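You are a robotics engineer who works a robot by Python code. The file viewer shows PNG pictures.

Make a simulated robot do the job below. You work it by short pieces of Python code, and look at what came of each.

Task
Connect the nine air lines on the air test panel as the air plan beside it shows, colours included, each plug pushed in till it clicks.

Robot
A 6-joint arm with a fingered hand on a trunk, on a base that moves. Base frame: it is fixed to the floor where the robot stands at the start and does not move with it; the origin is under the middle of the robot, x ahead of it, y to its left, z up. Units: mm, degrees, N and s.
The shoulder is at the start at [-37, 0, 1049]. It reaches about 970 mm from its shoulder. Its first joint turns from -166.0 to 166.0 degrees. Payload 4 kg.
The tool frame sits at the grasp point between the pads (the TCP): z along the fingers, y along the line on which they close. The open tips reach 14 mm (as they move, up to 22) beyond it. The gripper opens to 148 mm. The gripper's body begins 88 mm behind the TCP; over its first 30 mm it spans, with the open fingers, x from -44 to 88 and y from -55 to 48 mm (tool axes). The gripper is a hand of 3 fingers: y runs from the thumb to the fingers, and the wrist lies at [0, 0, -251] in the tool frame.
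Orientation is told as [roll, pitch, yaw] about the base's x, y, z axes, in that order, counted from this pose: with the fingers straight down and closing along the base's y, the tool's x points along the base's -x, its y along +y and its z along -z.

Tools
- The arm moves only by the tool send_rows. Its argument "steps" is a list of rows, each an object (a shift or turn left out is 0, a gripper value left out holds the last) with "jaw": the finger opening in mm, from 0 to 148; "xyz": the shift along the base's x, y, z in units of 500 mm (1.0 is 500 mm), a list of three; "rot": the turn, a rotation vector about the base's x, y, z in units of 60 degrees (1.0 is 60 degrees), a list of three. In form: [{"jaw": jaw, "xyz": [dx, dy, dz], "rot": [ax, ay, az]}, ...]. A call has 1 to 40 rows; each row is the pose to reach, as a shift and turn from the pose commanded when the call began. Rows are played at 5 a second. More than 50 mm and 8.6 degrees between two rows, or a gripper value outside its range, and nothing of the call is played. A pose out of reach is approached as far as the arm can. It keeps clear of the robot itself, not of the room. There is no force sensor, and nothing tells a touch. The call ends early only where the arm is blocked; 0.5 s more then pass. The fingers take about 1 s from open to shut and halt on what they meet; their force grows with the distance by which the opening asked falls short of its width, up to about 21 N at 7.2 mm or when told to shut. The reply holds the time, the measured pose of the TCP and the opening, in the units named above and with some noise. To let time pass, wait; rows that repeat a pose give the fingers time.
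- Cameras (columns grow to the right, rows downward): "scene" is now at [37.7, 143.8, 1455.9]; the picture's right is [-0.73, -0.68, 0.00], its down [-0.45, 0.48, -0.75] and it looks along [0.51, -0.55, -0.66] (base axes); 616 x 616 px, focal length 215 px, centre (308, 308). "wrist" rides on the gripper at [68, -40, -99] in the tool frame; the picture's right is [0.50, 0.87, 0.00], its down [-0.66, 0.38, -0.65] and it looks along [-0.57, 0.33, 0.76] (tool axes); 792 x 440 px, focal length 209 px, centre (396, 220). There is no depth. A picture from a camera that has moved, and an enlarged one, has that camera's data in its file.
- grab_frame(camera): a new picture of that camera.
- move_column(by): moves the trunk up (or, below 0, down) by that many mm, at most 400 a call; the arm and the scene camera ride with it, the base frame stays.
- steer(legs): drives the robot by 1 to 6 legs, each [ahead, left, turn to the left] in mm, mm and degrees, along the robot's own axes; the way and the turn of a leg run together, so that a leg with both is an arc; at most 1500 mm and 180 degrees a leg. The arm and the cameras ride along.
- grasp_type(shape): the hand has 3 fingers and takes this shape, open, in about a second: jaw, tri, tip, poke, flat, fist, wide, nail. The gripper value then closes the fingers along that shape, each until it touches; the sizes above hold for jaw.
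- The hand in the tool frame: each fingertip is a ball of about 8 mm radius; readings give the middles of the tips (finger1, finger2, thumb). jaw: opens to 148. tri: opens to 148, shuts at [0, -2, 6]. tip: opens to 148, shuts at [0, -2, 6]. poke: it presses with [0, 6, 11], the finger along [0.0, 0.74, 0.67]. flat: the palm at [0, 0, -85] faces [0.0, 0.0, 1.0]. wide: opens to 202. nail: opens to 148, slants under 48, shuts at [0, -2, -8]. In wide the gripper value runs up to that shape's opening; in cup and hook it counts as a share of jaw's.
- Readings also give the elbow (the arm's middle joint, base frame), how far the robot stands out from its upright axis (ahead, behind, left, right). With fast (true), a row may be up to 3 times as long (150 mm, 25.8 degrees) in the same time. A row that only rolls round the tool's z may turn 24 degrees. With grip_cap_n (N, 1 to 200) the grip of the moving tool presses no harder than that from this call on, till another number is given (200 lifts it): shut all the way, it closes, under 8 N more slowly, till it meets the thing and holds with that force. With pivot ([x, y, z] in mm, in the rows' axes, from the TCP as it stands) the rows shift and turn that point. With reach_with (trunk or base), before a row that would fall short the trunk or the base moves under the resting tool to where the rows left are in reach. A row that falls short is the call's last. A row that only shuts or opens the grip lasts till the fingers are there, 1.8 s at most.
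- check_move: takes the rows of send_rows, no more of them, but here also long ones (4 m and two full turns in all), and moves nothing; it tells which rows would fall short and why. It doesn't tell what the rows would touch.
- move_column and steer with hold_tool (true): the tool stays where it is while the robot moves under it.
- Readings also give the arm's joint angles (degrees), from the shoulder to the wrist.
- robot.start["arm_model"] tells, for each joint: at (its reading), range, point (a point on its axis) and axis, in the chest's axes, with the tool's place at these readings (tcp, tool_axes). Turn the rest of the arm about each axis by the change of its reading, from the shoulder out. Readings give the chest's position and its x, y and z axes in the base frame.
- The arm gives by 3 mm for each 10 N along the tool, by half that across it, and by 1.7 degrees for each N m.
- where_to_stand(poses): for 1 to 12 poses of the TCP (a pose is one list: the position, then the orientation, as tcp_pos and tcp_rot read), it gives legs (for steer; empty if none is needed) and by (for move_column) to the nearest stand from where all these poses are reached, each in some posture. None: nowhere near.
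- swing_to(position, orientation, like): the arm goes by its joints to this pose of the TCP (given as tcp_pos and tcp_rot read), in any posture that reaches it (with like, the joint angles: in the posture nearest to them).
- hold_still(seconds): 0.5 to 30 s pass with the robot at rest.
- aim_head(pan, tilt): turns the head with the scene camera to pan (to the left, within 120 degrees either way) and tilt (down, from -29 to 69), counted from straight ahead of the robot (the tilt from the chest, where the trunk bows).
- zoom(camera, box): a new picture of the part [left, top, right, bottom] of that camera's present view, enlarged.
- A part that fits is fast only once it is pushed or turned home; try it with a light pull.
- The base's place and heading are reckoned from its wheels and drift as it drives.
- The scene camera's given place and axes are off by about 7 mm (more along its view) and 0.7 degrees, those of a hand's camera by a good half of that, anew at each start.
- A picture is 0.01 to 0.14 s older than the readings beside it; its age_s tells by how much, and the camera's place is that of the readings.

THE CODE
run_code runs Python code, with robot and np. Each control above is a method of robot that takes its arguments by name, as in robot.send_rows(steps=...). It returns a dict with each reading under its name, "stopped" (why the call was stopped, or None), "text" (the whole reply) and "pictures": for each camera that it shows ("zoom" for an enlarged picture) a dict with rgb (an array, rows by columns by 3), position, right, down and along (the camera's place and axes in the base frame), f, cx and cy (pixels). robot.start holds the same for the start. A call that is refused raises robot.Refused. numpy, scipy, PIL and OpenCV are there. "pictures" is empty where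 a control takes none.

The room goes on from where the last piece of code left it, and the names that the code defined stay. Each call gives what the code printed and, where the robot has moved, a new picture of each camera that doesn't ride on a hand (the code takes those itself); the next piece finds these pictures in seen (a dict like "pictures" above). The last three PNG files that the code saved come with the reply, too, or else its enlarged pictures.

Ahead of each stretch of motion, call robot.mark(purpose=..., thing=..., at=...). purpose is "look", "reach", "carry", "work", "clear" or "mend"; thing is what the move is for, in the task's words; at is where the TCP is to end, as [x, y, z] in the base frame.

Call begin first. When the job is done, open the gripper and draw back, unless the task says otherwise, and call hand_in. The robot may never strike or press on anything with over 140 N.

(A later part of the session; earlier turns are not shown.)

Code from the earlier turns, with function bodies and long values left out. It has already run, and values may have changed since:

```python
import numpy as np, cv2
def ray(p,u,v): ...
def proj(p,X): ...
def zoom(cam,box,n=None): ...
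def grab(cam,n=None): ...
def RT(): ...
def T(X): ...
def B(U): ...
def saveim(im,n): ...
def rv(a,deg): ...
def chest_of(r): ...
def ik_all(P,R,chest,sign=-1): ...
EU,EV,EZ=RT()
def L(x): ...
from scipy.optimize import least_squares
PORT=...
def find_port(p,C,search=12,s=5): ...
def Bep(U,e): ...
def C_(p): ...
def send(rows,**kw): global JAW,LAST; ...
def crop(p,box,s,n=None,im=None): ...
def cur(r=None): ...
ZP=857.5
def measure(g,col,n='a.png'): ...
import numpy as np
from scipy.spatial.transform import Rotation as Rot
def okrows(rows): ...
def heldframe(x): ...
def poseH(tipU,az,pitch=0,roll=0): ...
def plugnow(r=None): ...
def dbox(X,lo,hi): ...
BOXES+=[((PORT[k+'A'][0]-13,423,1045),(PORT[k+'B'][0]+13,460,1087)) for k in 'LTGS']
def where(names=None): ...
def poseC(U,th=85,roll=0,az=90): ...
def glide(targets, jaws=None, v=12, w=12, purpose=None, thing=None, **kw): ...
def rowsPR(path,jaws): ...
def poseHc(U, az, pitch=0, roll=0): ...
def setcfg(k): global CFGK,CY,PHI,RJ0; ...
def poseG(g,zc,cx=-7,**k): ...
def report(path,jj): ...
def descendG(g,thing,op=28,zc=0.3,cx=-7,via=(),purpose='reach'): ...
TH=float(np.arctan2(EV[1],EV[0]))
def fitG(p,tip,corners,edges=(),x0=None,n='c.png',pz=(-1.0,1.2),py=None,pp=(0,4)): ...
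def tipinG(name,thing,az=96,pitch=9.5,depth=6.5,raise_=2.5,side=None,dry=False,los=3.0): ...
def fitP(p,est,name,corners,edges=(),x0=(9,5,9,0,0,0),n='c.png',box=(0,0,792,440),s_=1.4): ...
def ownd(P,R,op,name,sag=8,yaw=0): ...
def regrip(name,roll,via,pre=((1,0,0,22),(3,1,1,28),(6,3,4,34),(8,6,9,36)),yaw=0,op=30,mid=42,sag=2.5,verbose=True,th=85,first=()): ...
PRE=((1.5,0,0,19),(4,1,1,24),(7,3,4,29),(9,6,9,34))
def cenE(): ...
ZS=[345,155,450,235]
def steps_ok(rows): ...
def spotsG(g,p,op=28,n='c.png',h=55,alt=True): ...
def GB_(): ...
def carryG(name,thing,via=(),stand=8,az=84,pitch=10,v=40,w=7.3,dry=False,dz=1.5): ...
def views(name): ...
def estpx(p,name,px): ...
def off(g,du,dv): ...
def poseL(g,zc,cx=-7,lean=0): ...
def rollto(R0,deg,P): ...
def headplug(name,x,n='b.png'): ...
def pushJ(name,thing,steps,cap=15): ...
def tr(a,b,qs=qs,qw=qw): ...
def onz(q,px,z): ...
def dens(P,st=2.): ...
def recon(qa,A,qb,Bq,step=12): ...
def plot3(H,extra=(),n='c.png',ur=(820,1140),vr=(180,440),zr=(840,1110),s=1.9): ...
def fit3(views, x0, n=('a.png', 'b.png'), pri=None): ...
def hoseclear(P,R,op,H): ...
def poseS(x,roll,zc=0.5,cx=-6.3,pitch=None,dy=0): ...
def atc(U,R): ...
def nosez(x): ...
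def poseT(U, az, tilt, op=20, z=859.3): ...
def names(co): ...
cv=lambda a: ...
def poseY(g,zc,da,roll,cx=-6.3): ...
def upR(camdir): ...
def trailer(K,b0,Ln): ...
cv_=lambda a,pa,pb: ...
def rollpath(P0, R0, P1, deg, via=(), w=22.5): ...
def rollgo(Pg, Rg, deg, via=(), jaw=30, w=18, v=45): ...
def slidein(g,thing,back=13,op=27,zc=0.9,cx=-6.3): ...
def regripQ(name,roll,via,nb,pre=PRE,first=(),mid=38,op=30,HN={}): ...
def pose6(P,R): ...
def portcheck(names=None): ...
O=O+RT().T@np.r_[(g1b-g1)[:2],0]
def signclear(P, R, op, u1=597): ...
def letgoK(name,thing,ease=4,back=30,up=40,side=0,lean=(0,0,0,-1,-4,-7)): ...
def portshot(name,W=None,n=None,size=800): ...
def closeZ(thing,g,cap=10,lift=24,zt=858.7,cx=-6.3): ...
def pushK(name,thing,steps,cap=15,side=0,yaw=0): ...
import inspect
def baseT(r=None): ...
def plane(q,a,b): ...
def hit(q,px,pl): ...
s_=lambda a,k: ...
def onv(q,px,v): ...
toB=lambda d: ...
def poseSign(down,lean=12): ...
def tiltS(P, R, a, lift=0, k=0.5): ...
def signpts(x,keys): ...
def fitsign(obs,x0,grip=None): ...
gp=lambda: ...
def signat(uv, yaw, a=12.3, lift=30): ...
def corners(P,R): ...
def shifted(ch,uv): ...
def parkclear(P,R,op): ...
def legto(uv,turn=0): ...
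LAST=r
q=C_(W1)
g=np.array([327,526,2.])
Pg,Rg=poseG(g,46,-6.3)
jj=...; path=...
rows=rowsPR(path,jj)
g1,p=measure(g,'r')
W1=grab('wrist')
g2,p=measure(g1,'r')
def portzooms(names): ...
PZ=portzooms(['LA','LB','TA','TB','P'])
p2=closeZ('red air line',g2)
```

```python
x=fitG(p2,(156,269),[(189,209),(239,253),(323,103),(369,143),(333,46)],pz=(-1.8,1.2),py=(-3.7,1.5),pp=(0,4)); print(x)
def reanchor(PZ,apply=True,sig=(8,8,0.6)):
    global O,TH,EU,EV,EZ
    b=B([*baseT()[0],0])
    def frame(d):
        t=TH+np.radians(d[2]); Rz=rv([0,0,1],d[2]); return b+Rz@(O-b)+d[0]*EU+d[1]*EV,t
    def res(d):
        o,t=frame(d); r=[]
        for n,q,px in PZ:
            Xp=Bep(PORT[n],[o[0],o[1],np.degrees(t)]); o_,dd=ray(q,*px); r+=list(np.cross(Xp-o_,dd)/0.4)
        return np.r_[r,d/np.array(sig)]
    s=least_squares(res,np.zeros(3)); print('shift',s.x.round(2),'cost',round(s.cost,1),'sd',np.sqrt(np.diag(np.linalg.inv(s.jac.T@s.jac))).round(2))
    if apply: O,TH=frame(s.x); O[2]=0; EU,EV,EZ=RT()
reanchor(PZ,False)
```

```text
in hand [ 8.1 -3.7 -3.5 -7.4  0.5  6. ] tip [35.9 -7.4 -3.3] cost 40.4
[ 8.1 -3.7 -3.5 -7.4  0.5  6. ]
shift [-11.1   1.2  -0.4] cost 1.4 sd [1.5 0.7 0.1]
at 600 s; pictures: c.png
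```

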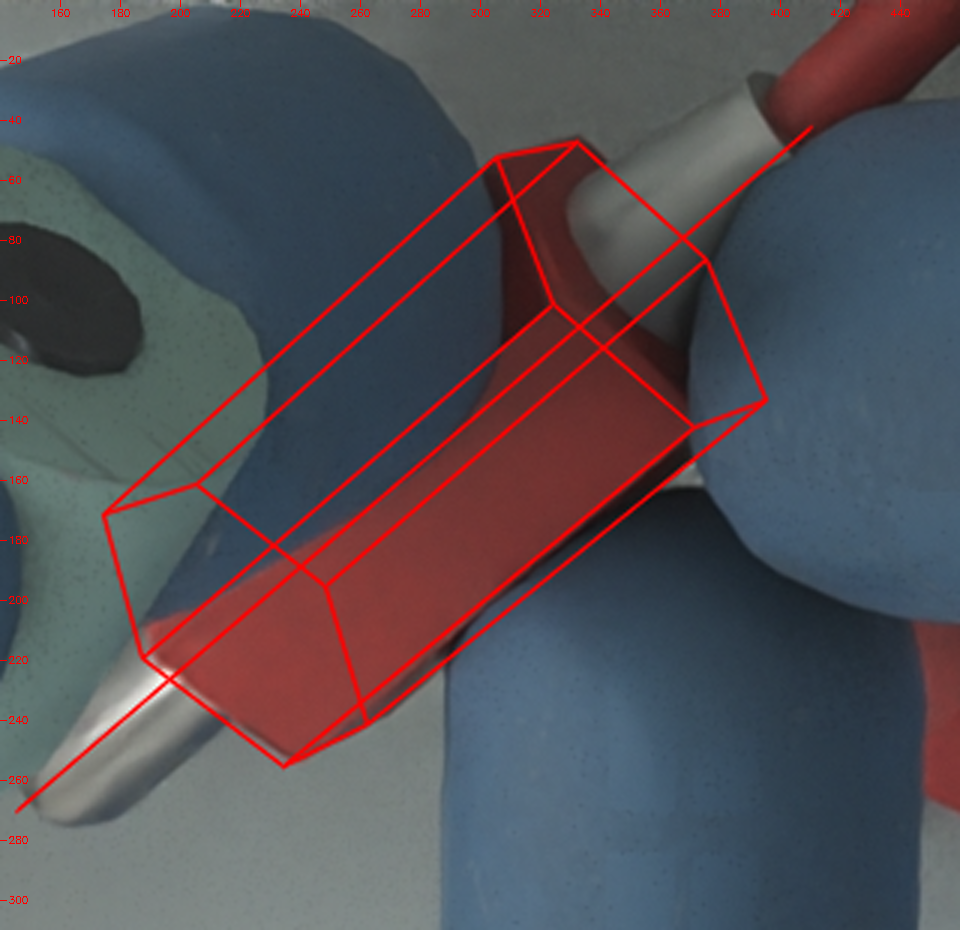

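```python
reanchor(PZ)
x=fitG(p2,(156,269),[(193,219),(239,253),(323,103),(369,143),(333,46),(303,55)],pz=(-1.8,1.2),py=(-3.7,1.5),pp=(0,4)); HT,HR=heldframe(x)
S=grab('scene'); c=proj(C_(S),cur()[0]); ph=zoom('scene',[c[0]-25,c[1]-25,c[0]+25,c[1]+25]); saveim(ph['rgb'],'b.png'); print(plugnow())
print(BOXES)
```

```text
shift [-11.1   1.2  -0.4] cost 1.4 sd [1.5 0.7 0.1]
in hand [ 8.5 -3.4 -3.9 -6.6  0.7  5.3] tip [36.3 -6.6 -3.6] cost 32.8
(array([362.3, 525.5, 878. ]), np.float64(-4.2), np.float64(0.9))
[((575, 423.5, 904), (1040, 460, 954)), ((648.0, 427, 954), (723.0, 460, 990)), ((747.6, 427, 954), (822.6, 460, 990)), ((847.2, 427, 954), (922.2, 460, 990)), ((946.8, 427, 954), (1021.8, 460, 990)), ((435, 459, 850), (1155, 470, 1180)), ((np.float64(558.0554008768971), 423, 1045), (np.float64(663.651324116861), 460, 1087)), ((np.float64(707.370801548883), 423, 1045), (np.float64(813.1206400818219), 460, 1087)), ((np.float64(856.8403116794117), 423, 1045), (np.float64(962.540967260551), 460, 1087)), ((np.float64(1006.2893612023512), 423, 1045), (np.float64(1111.9801551740295), 460, 1087))]
at 600 s; pictures: c.png, b.png
```

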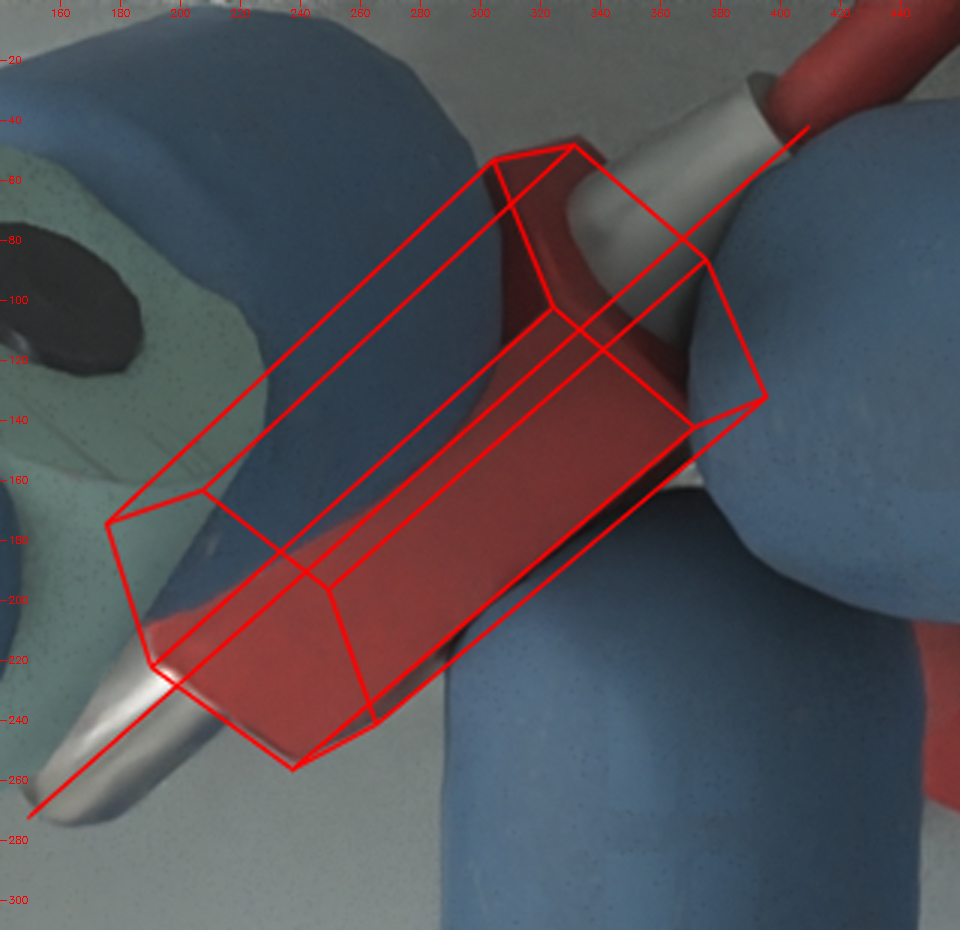

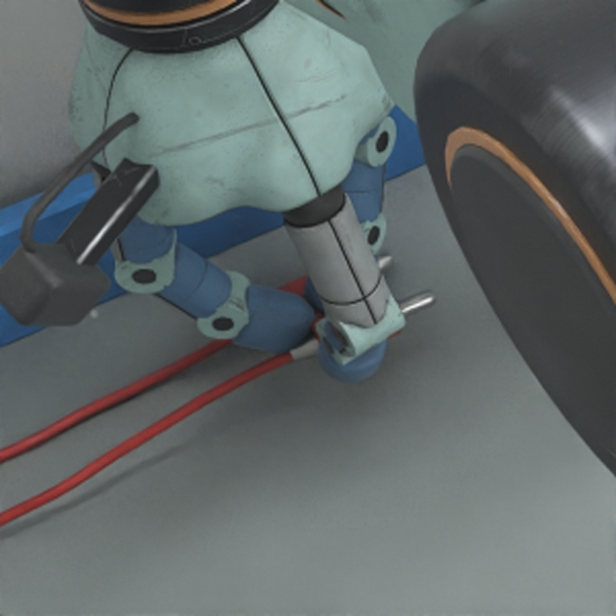

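```python
PORT['AIR']=np.array([480.,422,1065.7]); BOXES.append(((455,420,975),(507,460,1138)))
via=[poseHc((335,470,905),2,3),poseHc((385,372,930),20,6),poseHc((480,330,938),50,8),poseHc((575,335,930),84,8)]
carryG('P','red air line',via=via,az=95,pitch=8,v=36,w=7.3,dry=True)
path,jj=glide(via+[poseH(PORT['P']+[0,-10,0],95,8)],v=36,w=7.3,dry=True)
print([int(min(min(dbox(T(P-R[:,2]*s),*b) for b in BOXES) for s in (110,150,200,250))-50) for P,R in path])
```

```text
18 rows {'panel': 16.0, 'cam': 97.7, 'seated': 20.6, 'table': 31.7} q [ -12.   27.   46.  -10.   28. -134.] [ 18.  64. 113.   8.  65.  -0.] end [  17.   37.   95.    8.   36. -133.]
tip v max 510.0
every row is in reach
fingertips at the last pose, as now bent (base frame): [[616.0, -356.0, 925.0], [631.0, -356.0, 928.0], [623.0, -379.0, 926.0]]
[72, 66, 56, 52, 54, 53, 50, 50, 53, 58, 62, 65, 68, 64, 48, 23, 12]
at 600 s; pictures: scene
```

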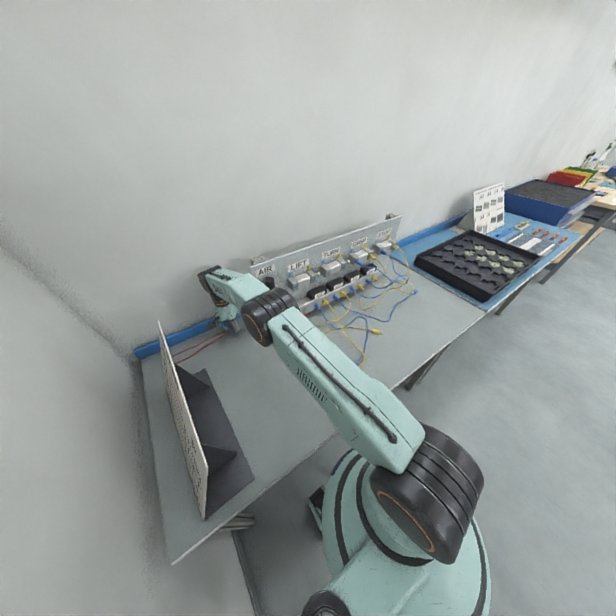

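```python
for roll in (135,120,-3): print(roll,ik_all(*poseC(PORT['P']+[0,-29,-2.5],85,roll),chest_of(LAST),-1))
P1,R1=poseC(PORT['P']+[0,-29,-2.5],85,135); print(T(P1-251*R1[:,2]))
p3=carryG('P','red air line',via=via,az=95,pitch=8.5,v=34,w=7.3)
```

```text
135 [  26.2   58.5  123.2  -28.1  -91.6 -165.9]
120 [ 26.2  58.5 123.2 -28.1 -91.6 179.1]
-3 [ 26.1  58.5 123.2 -28.1 -91.6  56.1]
[605.7 138.  945.9]
18 rows {'panel': 16.2, 'cam': 98.8, 'seated': 20.5, 'table': 31.4} q [ -12.   27.   46.  -10.   28. -135.] [ 18.  64. 113.   9.  65.  -0.] end [  17.   37.   96.    8.   35. -134.]
tip v max 510.0
stop None t 603.6 cen [605.8 377.2 924.9] op 13.4 q [17, 37, 0, 96, 8, 35, -133]
('r', array([10.8,  9.8, 14. ]), 'z', array([4. , 2.4, 4.1]), 'op', 13.4)
P [-0.4  0.   1.2] 0.65 0.62
fix (table axes) [ 0.5 -0.1 -0.4] [ 0.  0. -0.] cost 0.1
(array([605.7, 414.5, 925.7]), np.float64(94.7), np.float64(8.6))
at 604 s; pictures: scene, a.png, b.png
```

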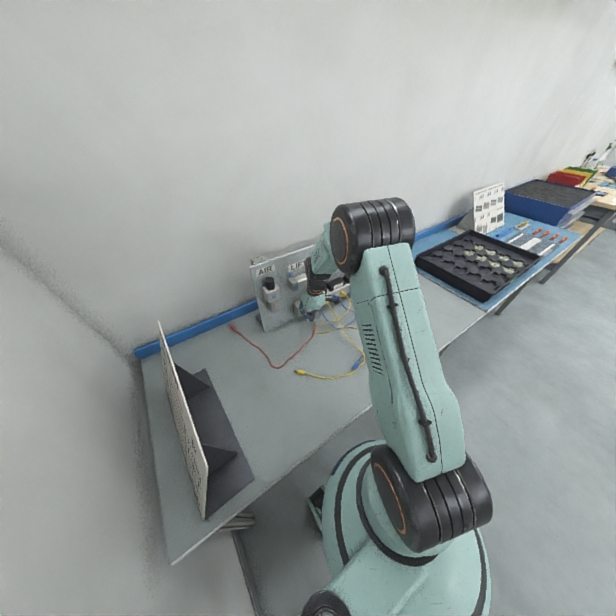

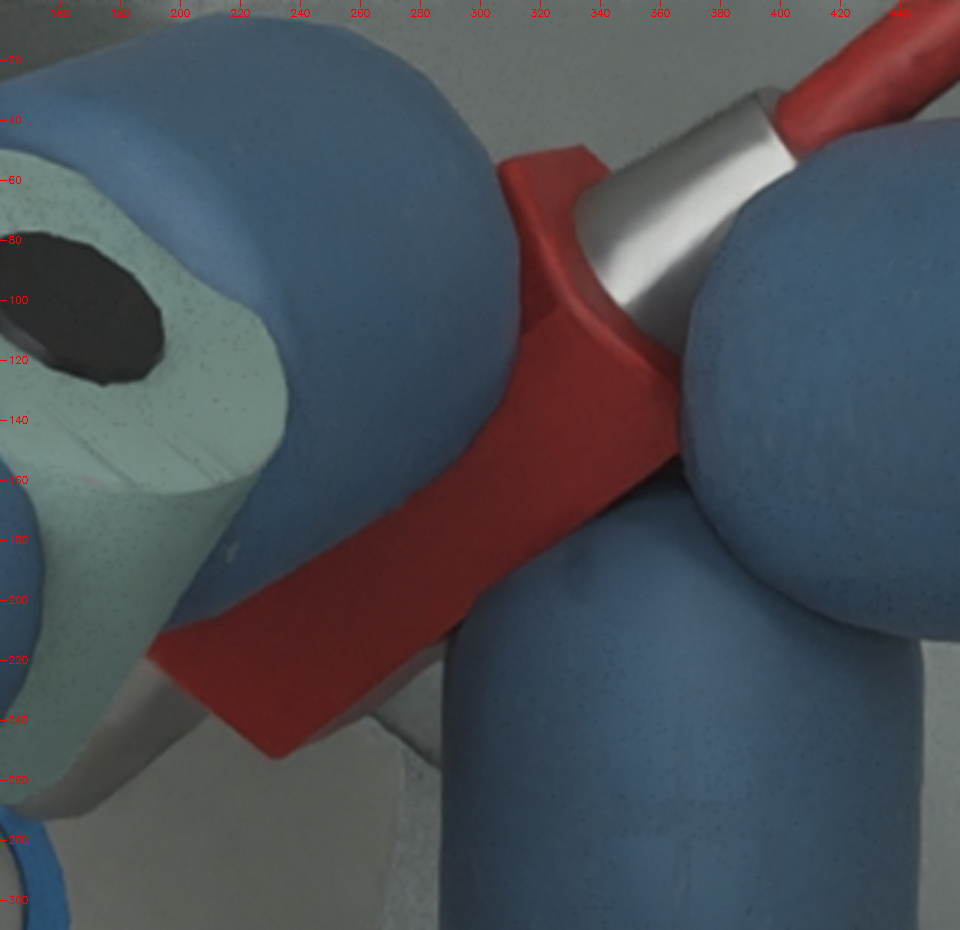

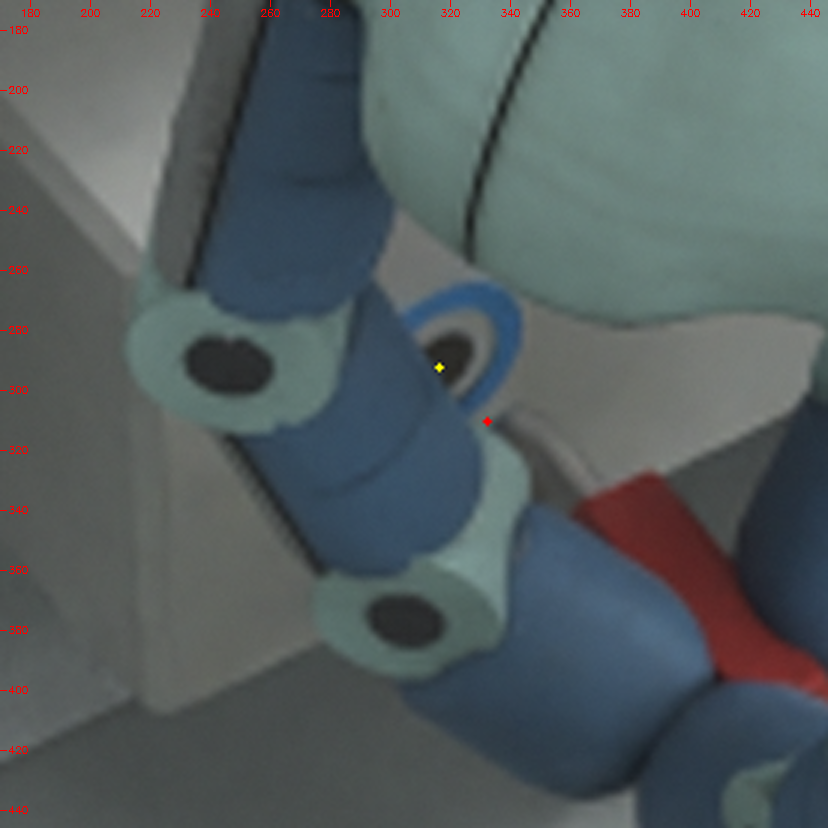

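```python
x=fitG(p3,(149,268),[(188,219),(232,253),(326,104),(306,55),(334,48)],pz=(-2.5,1.5),py=(-3.7,1.5),pp=(0,4)); HT,HR=heldframe(x); print(plugnow())
pw=zoom('wrist',[335,180,445,255]); crop(pw,(100,0,520,400),2.3,'a.png')
S=grab('scene'); c=proj(C_(S),B(PORT['P'])); ph=zoom('scene',[c[0]-18,c[1]-16,c[0]+18,c[1]+20]); im=ph['rgb'].copy(); q=C_(ph); P,R=cur()
for Xp,col in ((B(PORT['P']),(255,255,0)),(P+R@HT,(255,0,0)),(P+R@(HT-15.5*HR[:,0]),(255,0,0))):
    px=proj(q,Xp); cv2.circle(im,(int(round(px[0])),int(round(px[1]))),0,col,-1)
crop(ph,(280,250,420,390),6,'b.png',im=im)
```

```text
in hand [ 8.4 -3.8 -3.4 -9.5  2.4  4.6] tip [36.  -8.4 -2.2] cost 24.7
(array([607.5, 414.4, 927.1]), np.float64(91.8), np.float64(10.4))
at 604 s; pictures: c.png, a.png, b.png
```

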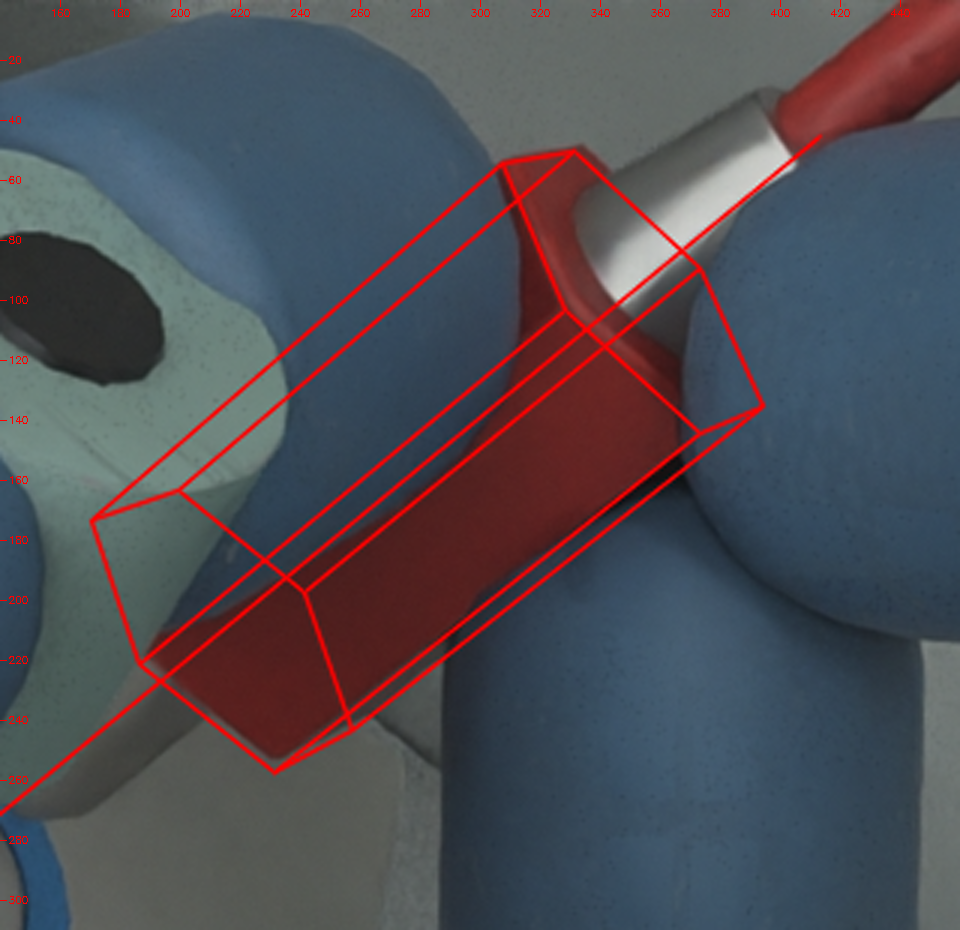

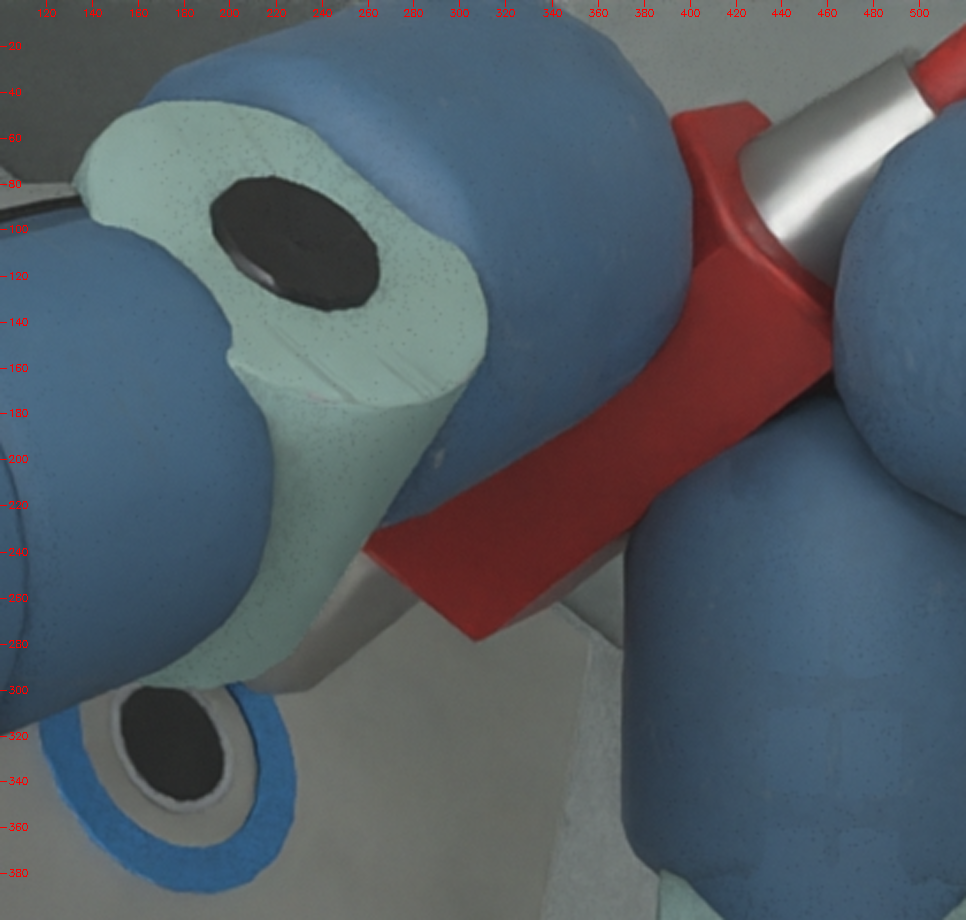

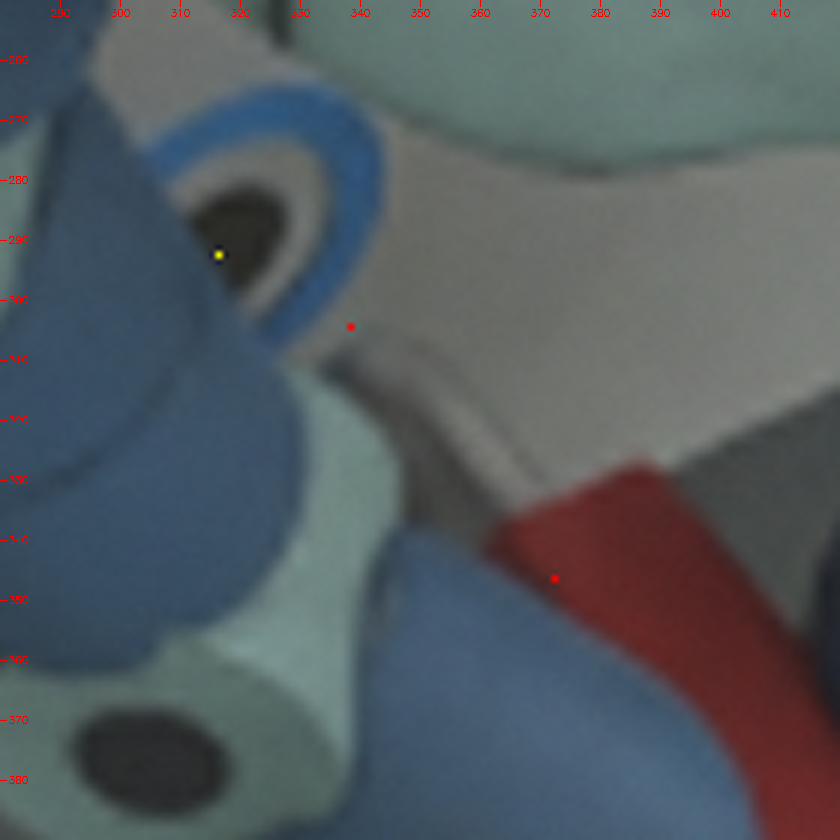

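```python
x=fitG(p3,(149,268),[(188,219),(232,253),(326,104),(306,55),(334,48)],pz=(-4.6,0.4),py=(-3.7,1.5),pp=(0,4)); HT,HR=heldframe(x); print(plugnow())
tipinG('P','red air line',az=92.5,pitch=9.5,depth=6.5,raise_=2.5)
pw=views('P')
```

```text
in hand [ 9.1 -3.4 -4.5 -9.8  3.1  4.3] tip [36.7 -8.2 -3. ] cost 24.6
(array([607.1, 415.1, 926.4]), np.float64(91.4), np.float64(11.0))
sight [-0.4  0.7 -0.6] (np.float64(7.2), np.float64(3.4), np.float64(14.7)) from [ 1.4 -6.9  0.3]
stop None t 605.7 cen [605.8 390.3 927.7] op 14.6 q [16, 39, 0, 91, 6, 39, -132]
('r', array([11.4,  9.9, 14. ]), 'z', array([3.7, 3.4, 4.1]), 'op', 14.6) (array([605.8, 428.1, 928.2]), np.float64(92.6), np.float64(9.5))
at 606 s; pictures: scene, c.png, a.png, b.png
```

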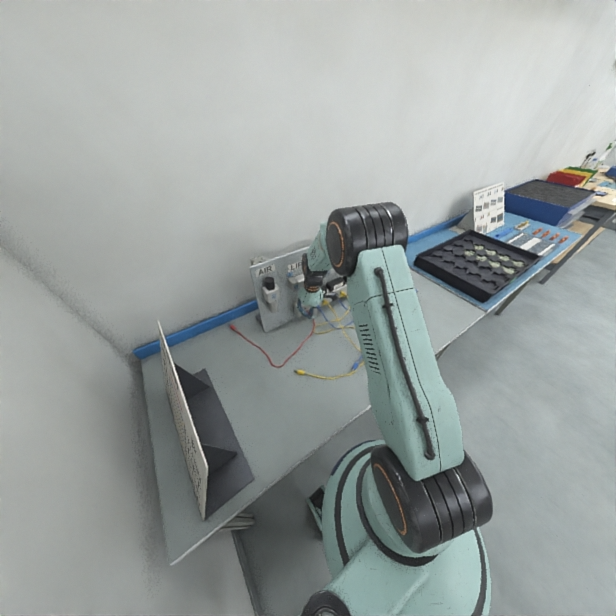

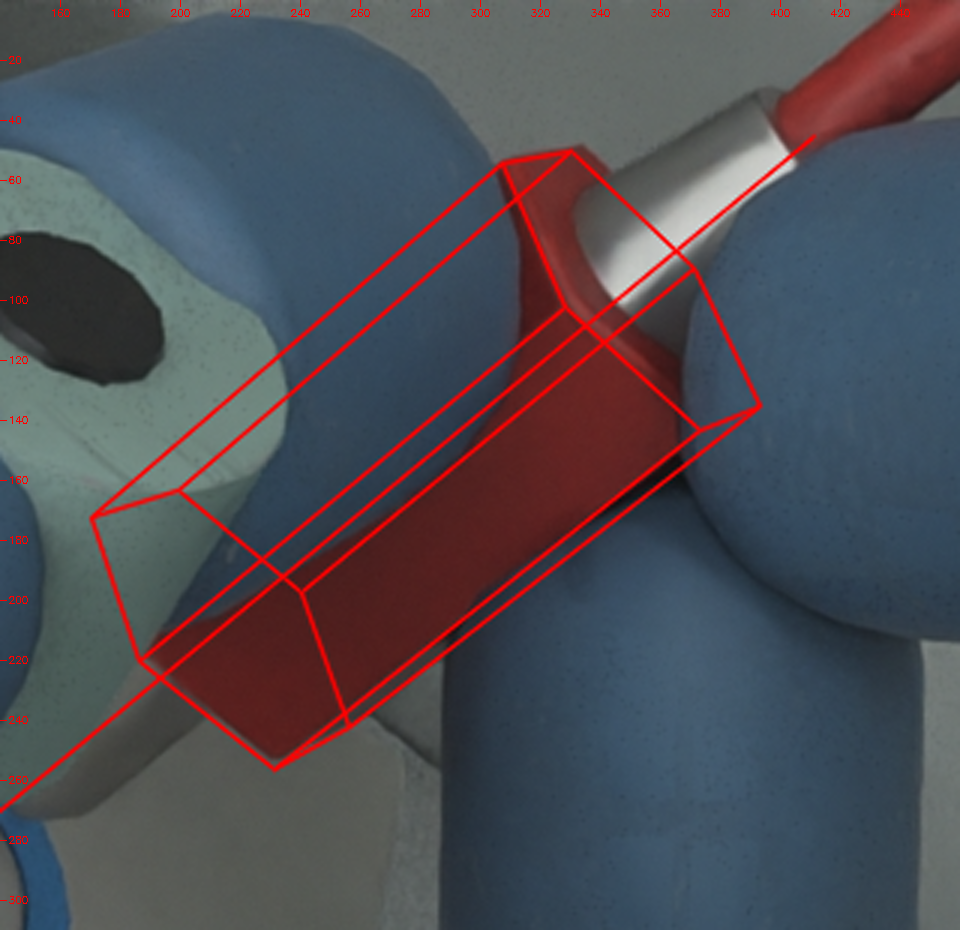

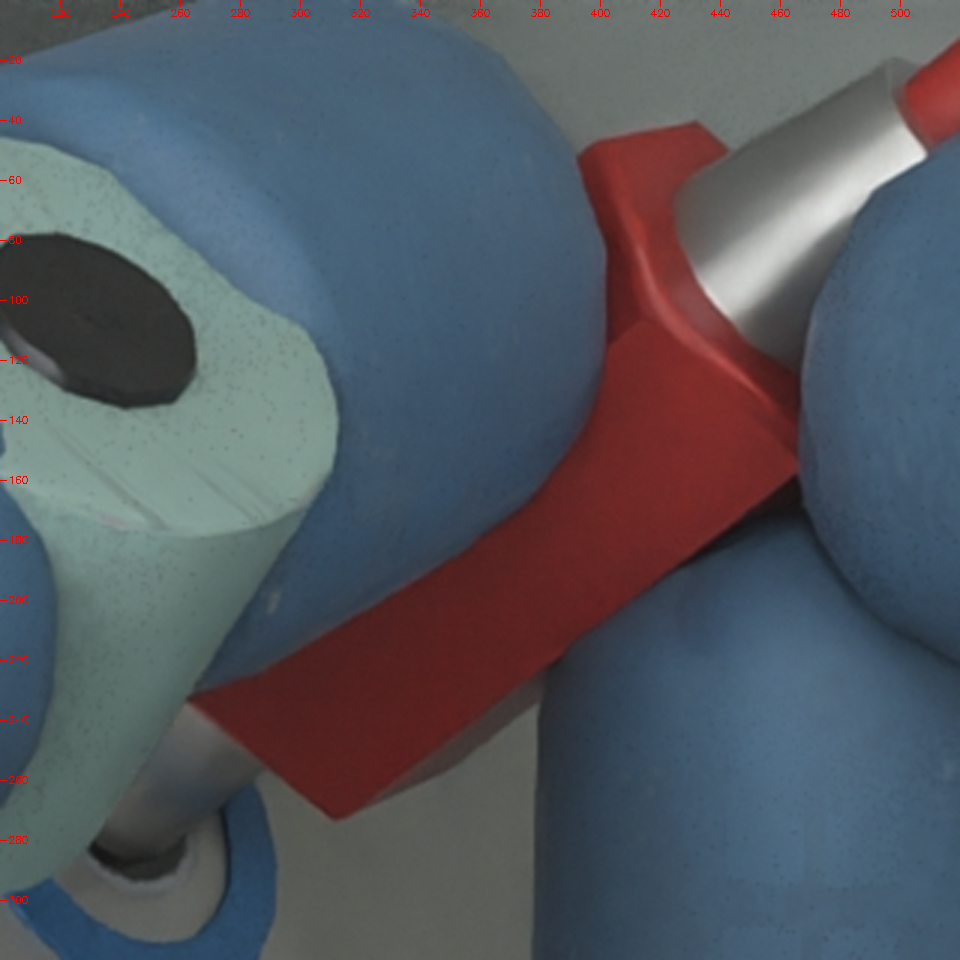

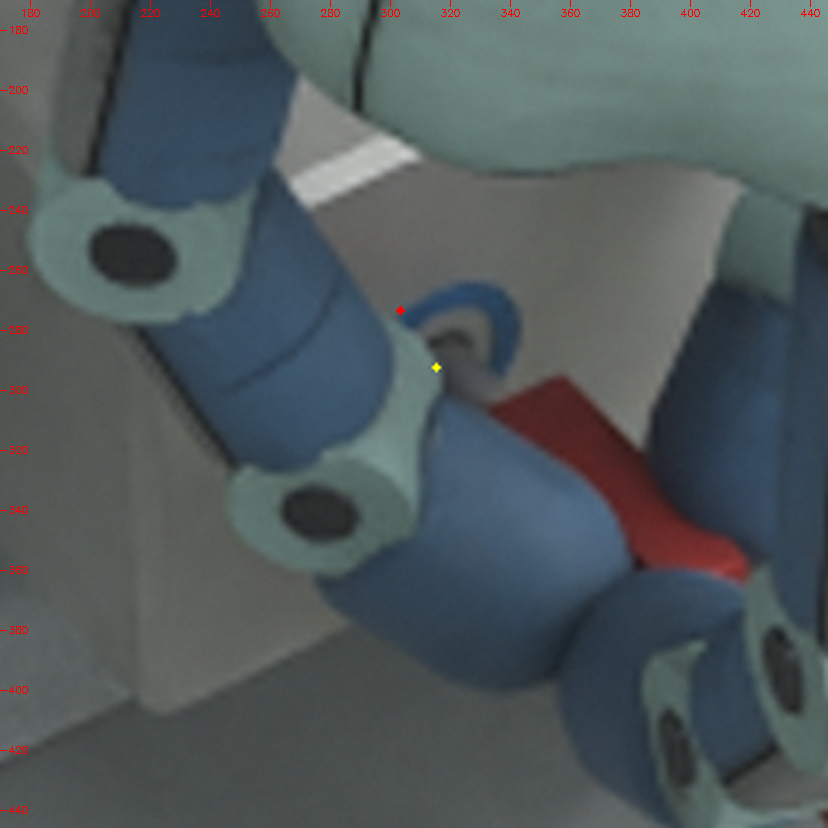

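```python
est=estpx(pw,'P',(236,267))
xp=fitP(pw,est,'P',[(263,233),(312,273),(414,107),(466,155),(432,41),(393,52)],box=(180,0,540,340),s_=2.5)
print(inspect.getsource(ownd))
```

```text
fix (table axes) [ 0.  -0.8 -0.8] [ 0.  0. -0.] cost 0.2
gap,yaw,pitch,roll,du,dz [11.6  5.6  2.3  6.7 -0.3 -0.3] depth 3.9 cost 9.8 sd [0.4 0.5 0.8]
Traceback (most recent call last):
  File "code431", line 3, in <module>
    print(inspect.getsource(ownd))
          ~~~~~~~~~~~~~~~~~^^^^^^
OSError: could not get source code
at 606 s; pictures: c.png
```

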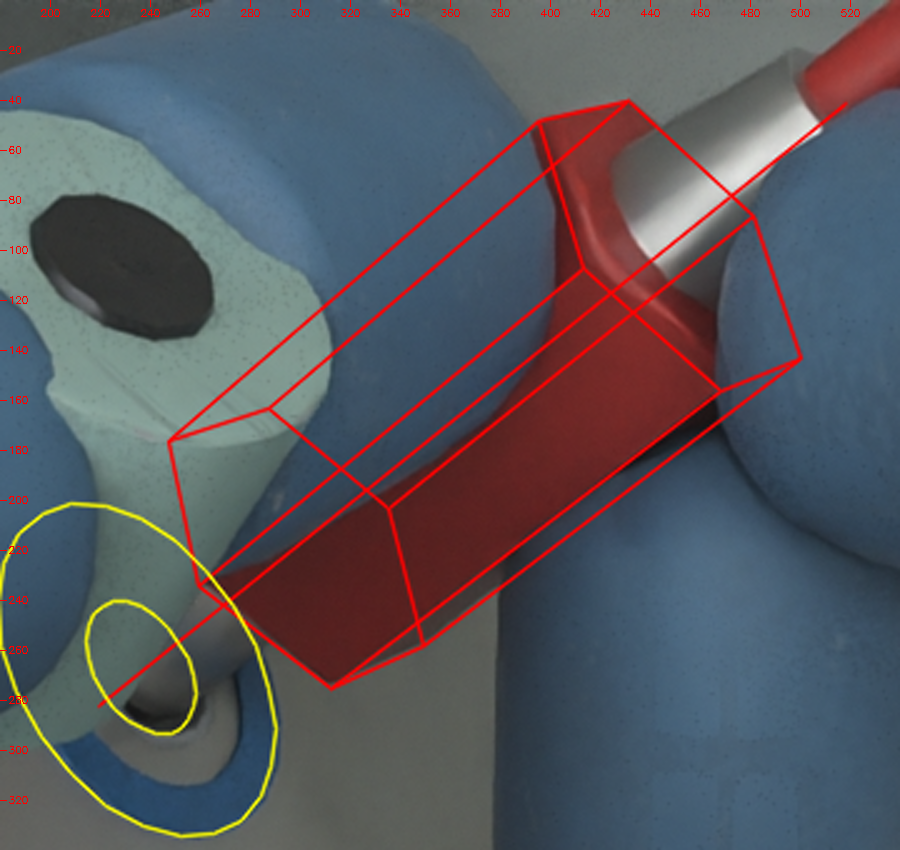

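```python
pushK('P','red air line',[(0.4,2.2,0.8),(0.8,4.2,1.5),(1,5.2,1.8)],cap=10,side=-1.2)
pw=views('P')
```

```text
stop None t 606.7 cen [604.6 395.7 930.3] op 14.0 q [16, 39, 0, 91, 6, 39, -132]
('r', array([11.4,  9.9, 14. ]), 'z', array([3.7, 3.4, 4.1]), 'op', 14.0) [-1.1  5.4  2.6]
at 607 s; pictures: scene, a.png, b.png
```

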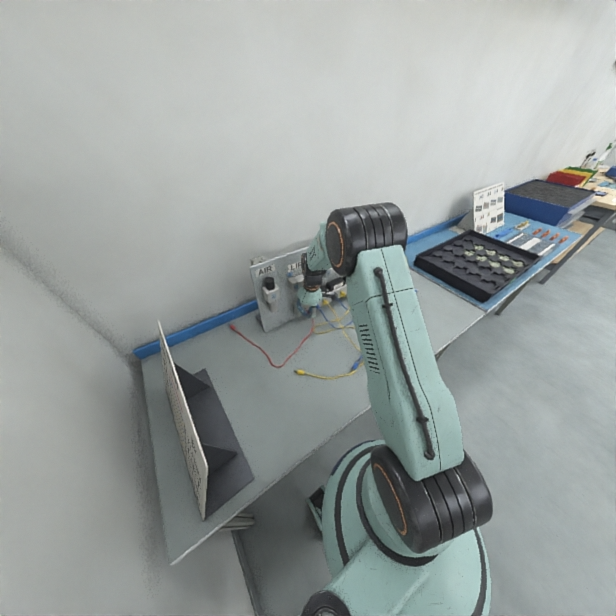

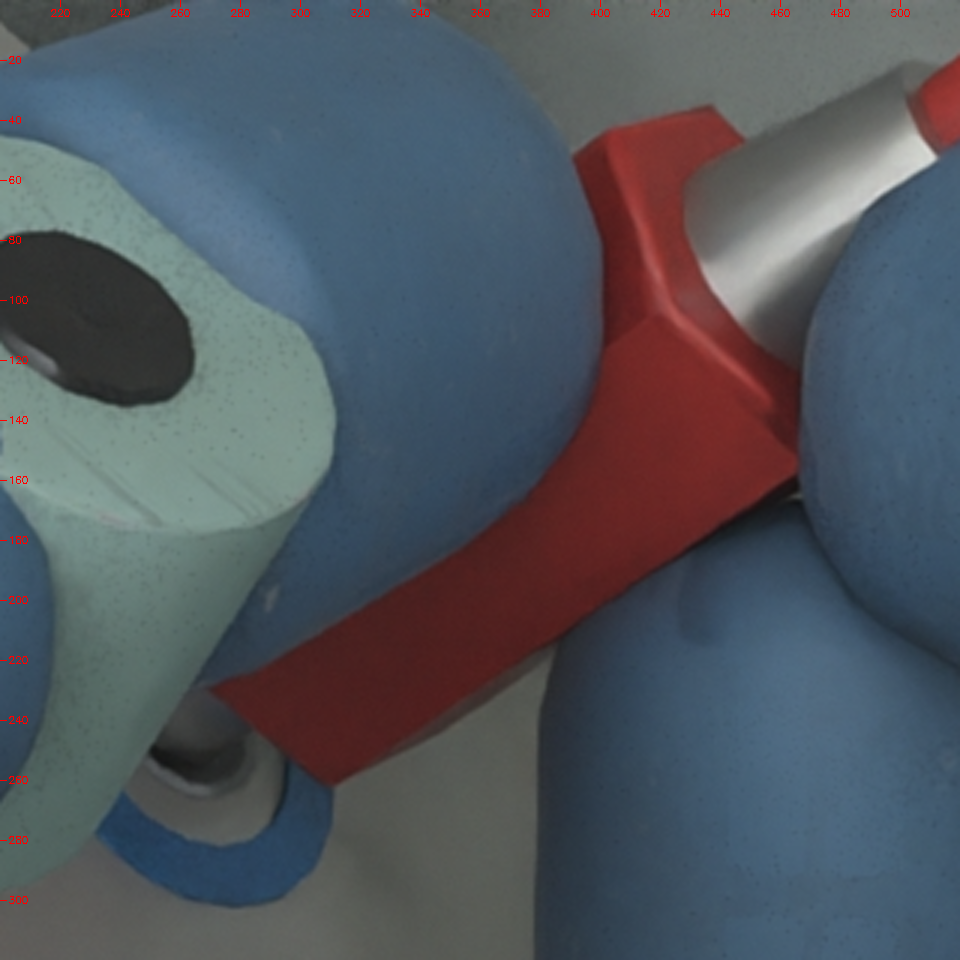

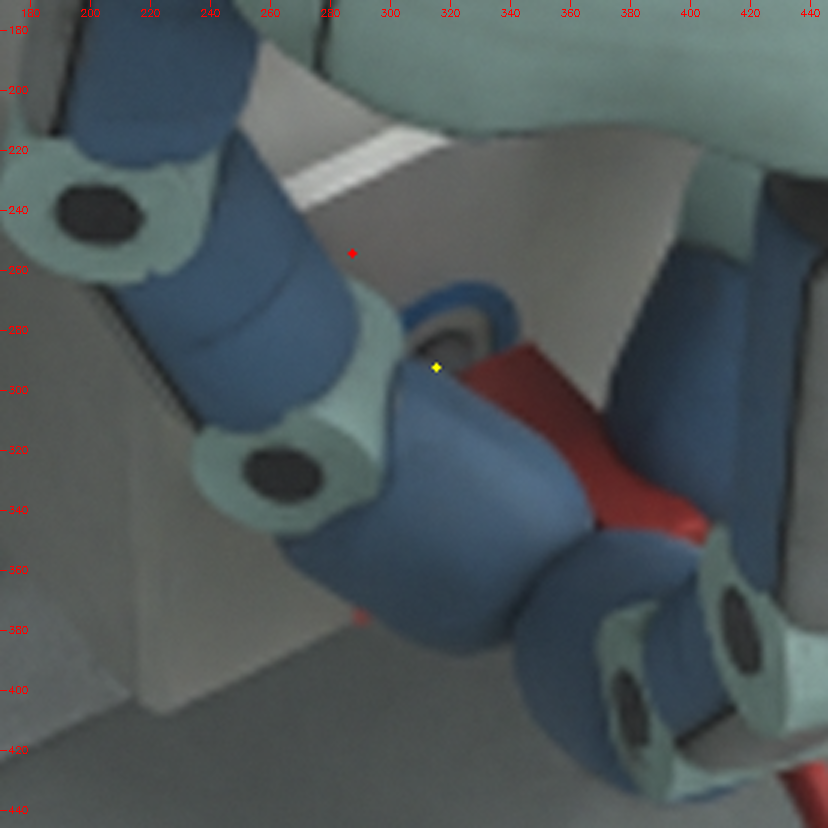

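```python
est=estpx(pw,'P',(255,234))
xp=fitP(pw,est,'P',[(269,229),(311,262),(420,103),(467,155),(437,35),(402,43)],box=(180,0,540,340),s_=2.5)
path,rows=regrip('P',140,[(3,-44,29),(8,-41,27),(7,-35,14)],pre=PRE,first=[-EV*1.5-EZ*1],mid=38)
print(np.array([x[2] for x in path if len(x)>2]).round(0))
```

```text
fix (table axes) [ 0.  -0.9 -0.8] [ 0.  0. -0.] cost 0.2
gap,yaw,pitch,roll,du,dz [ 7.5  3.6  1.4  5.7 -0.5  0.1] depth 8.0 cost 19.5 sd [0.3 0.5 0.8]
.+++++++.....
rows 20 q1 [  26.   59.  123.  -28.  -91. -161.] {'panel': 1.2, 'cam': 88.8, 'seated': 15.7, 'table': 23.8}
[ -1. -29.   3.] 3 3.4 [-7. -5. -6.] [-1. 14. 11.]
[ -1. -29.   2.] 19 0.5 [-5. -0.  0.] [-3. 22. 17.]
[ -1. -30.   3.] 24 1.2 [-3.  2.  3.] [-2. 24. 19.]
[ -1. -32.   6.] 29 4.0 [0. 6. 7.] [ 0. 26. 21.]
[ -1. -35.  11.] 34 7.0 [ 6. 11. 12.] [ 4. 29. 24.]
[ -1. -37.  14.] 34 10.4 [ 8. 13. 15.] [ 6. 28. 26.]
[  1. -39.  18.] 35 15.1 [10. 15. 19.] [ 8. 29. 30.]
[  2. -40.  21.] 35 19.0 [13. 18. 24.] [10. 29. 34.]
[  3. -41.  23.] 36 22.0 [14. 19. 27.] [12. 30. 37.]
[  3. -41.  24.] 36 23.3 [14. 20. 30.] [12. 30. 40.]
[  5. -41.  25.] 37 22.8 [14. 19. 32.] [13. 29. 43.]
[  9. -38.  24.] 37 20.5 [14. 15. 34.] [14. 25. 46.]
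[  9. -36.  21.] 38 18.7 [13. 12. 33.] [14. 23. 46.]
[  9. -34.  17.] 38 16.0 [12.  8. 30.] [14. 20. 44.]
[  8. -31.  13.] 38 13.7 [11.  5. 26.] [13. 18. 41.]
[  7. -30.   9.] 38 13.1 [10.  4. 22.] [14. 17. 38.]
[  5. -29.   5.] 38 13.9 [10.  5. 19.] [15. 17. 35.]
[  3. -29.   2.] 36 16.0 [ 8.  6. 15.] [15. 18. 30.]
[  1. -29.  -1.] 33 18.4 [ 7.  7. 10.] [13. 18. 25.]
[  0. -29.  -3.] 30 19.5 [6. 7. 8.] [12. 17. 22.]
[[  17.   33.  104.   15.   22. -143.]
 [  16.   31.  107.   12.   16. -143.]
 [  16.   30.  111.    9.    9. -144.]
 [  15.   29.  115.    8.    3. -146.]
 [  15.   28.  117.    7.   -3. -148.]
 [  15.   29.  121.    6.  -11. -152.]
 [  15.   30.  123.    4.  -20. -155.]
 [  15.   31.  126.    1.  -30. -157.]
 [  16.   34.  128.   -2.  -39. -159.]
 [  17.   38.  129.   -6.  -50. -160.]
 [  19.   42.  129.  -11.  -60. -161.]
 [  22.   46.  129.  -16.  -71. -162.]
 [  24.   51.  127.  -21.  -80. -162.]
 [  25.   57.  124.  -26.  -88. -161.]
 [  26.   59.  123.  -28.  -91. -161.]]
at 607 s; pictures: scene, c.png
```

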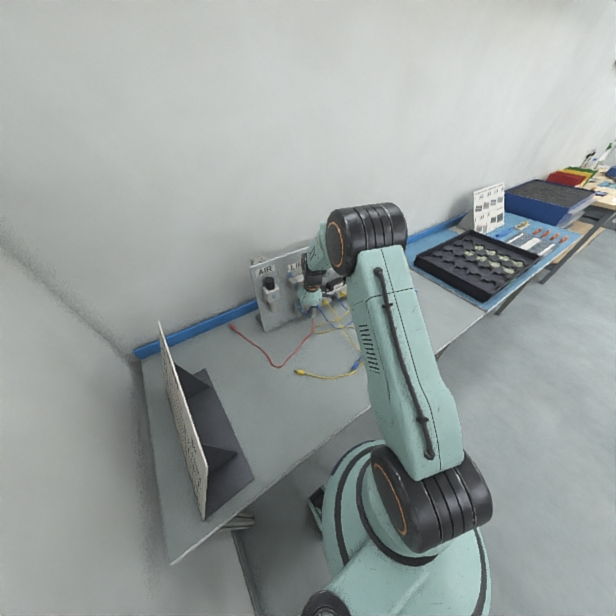

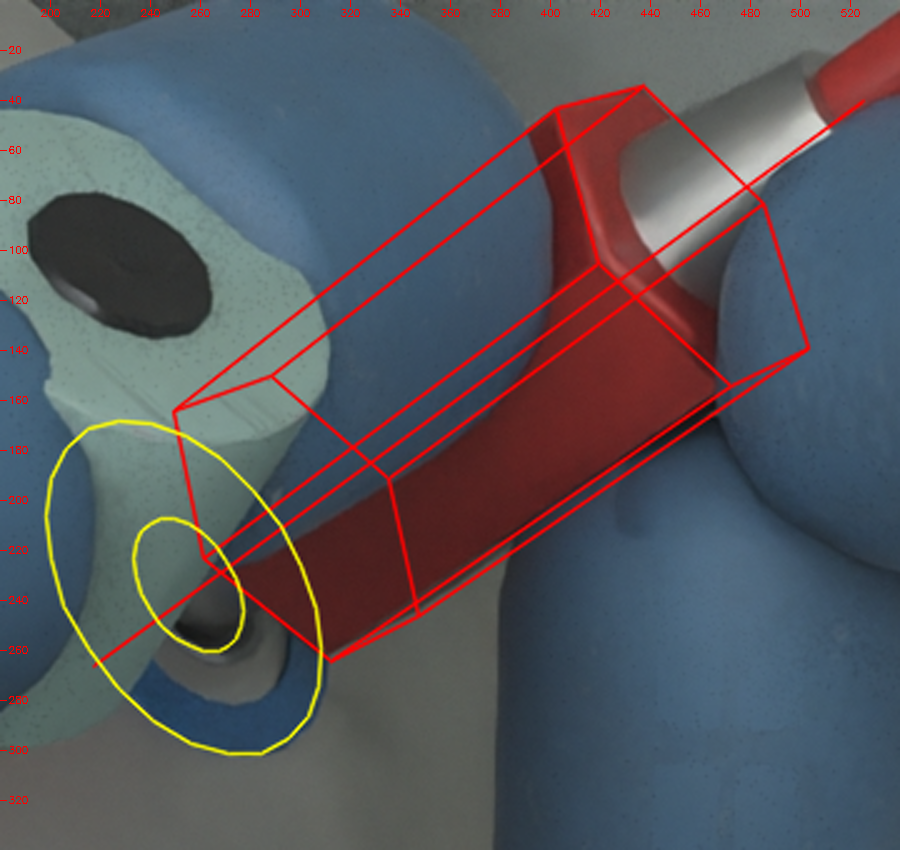

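```python
assert steps_ok(rows)
robot.mark(purpose='reach',thing='red plug in P (new grip to push it home)',at=L(path[-1][0])); send(rows)
est=where(['LA','LB','TA'])
W1=grab('wrist'); saveim(cv2.resize(W1['rgb'],None,fx=1.6,fy=1.6,interpolation=cv2.INTER_CUBIC),'b.png')
pz=zoom('wrist',ZS); crop(pz,(230,0,590,400),2.4,'a.png'); print(ZS,cenE()-PORT['P'])
```

```text
stop None t 611.5 cen [606.1 394.8 925.2] op 29.7 q [26, 59, 0, 123, -28, -92, -161]
LA [-0.6 -0.  -1.5] 0.84 0.44
LB [-0.9  0.  -1.6] 0.85 0.57
fix (table axes) [ 0.6 -0.4  1. ] [ 0.  -0.1 -0.1] cost 0.2
[345, 155, 450, 235] [  0.4 -27.3   0.4]
at 611 s; pictures: scene, b.png, a.png
```

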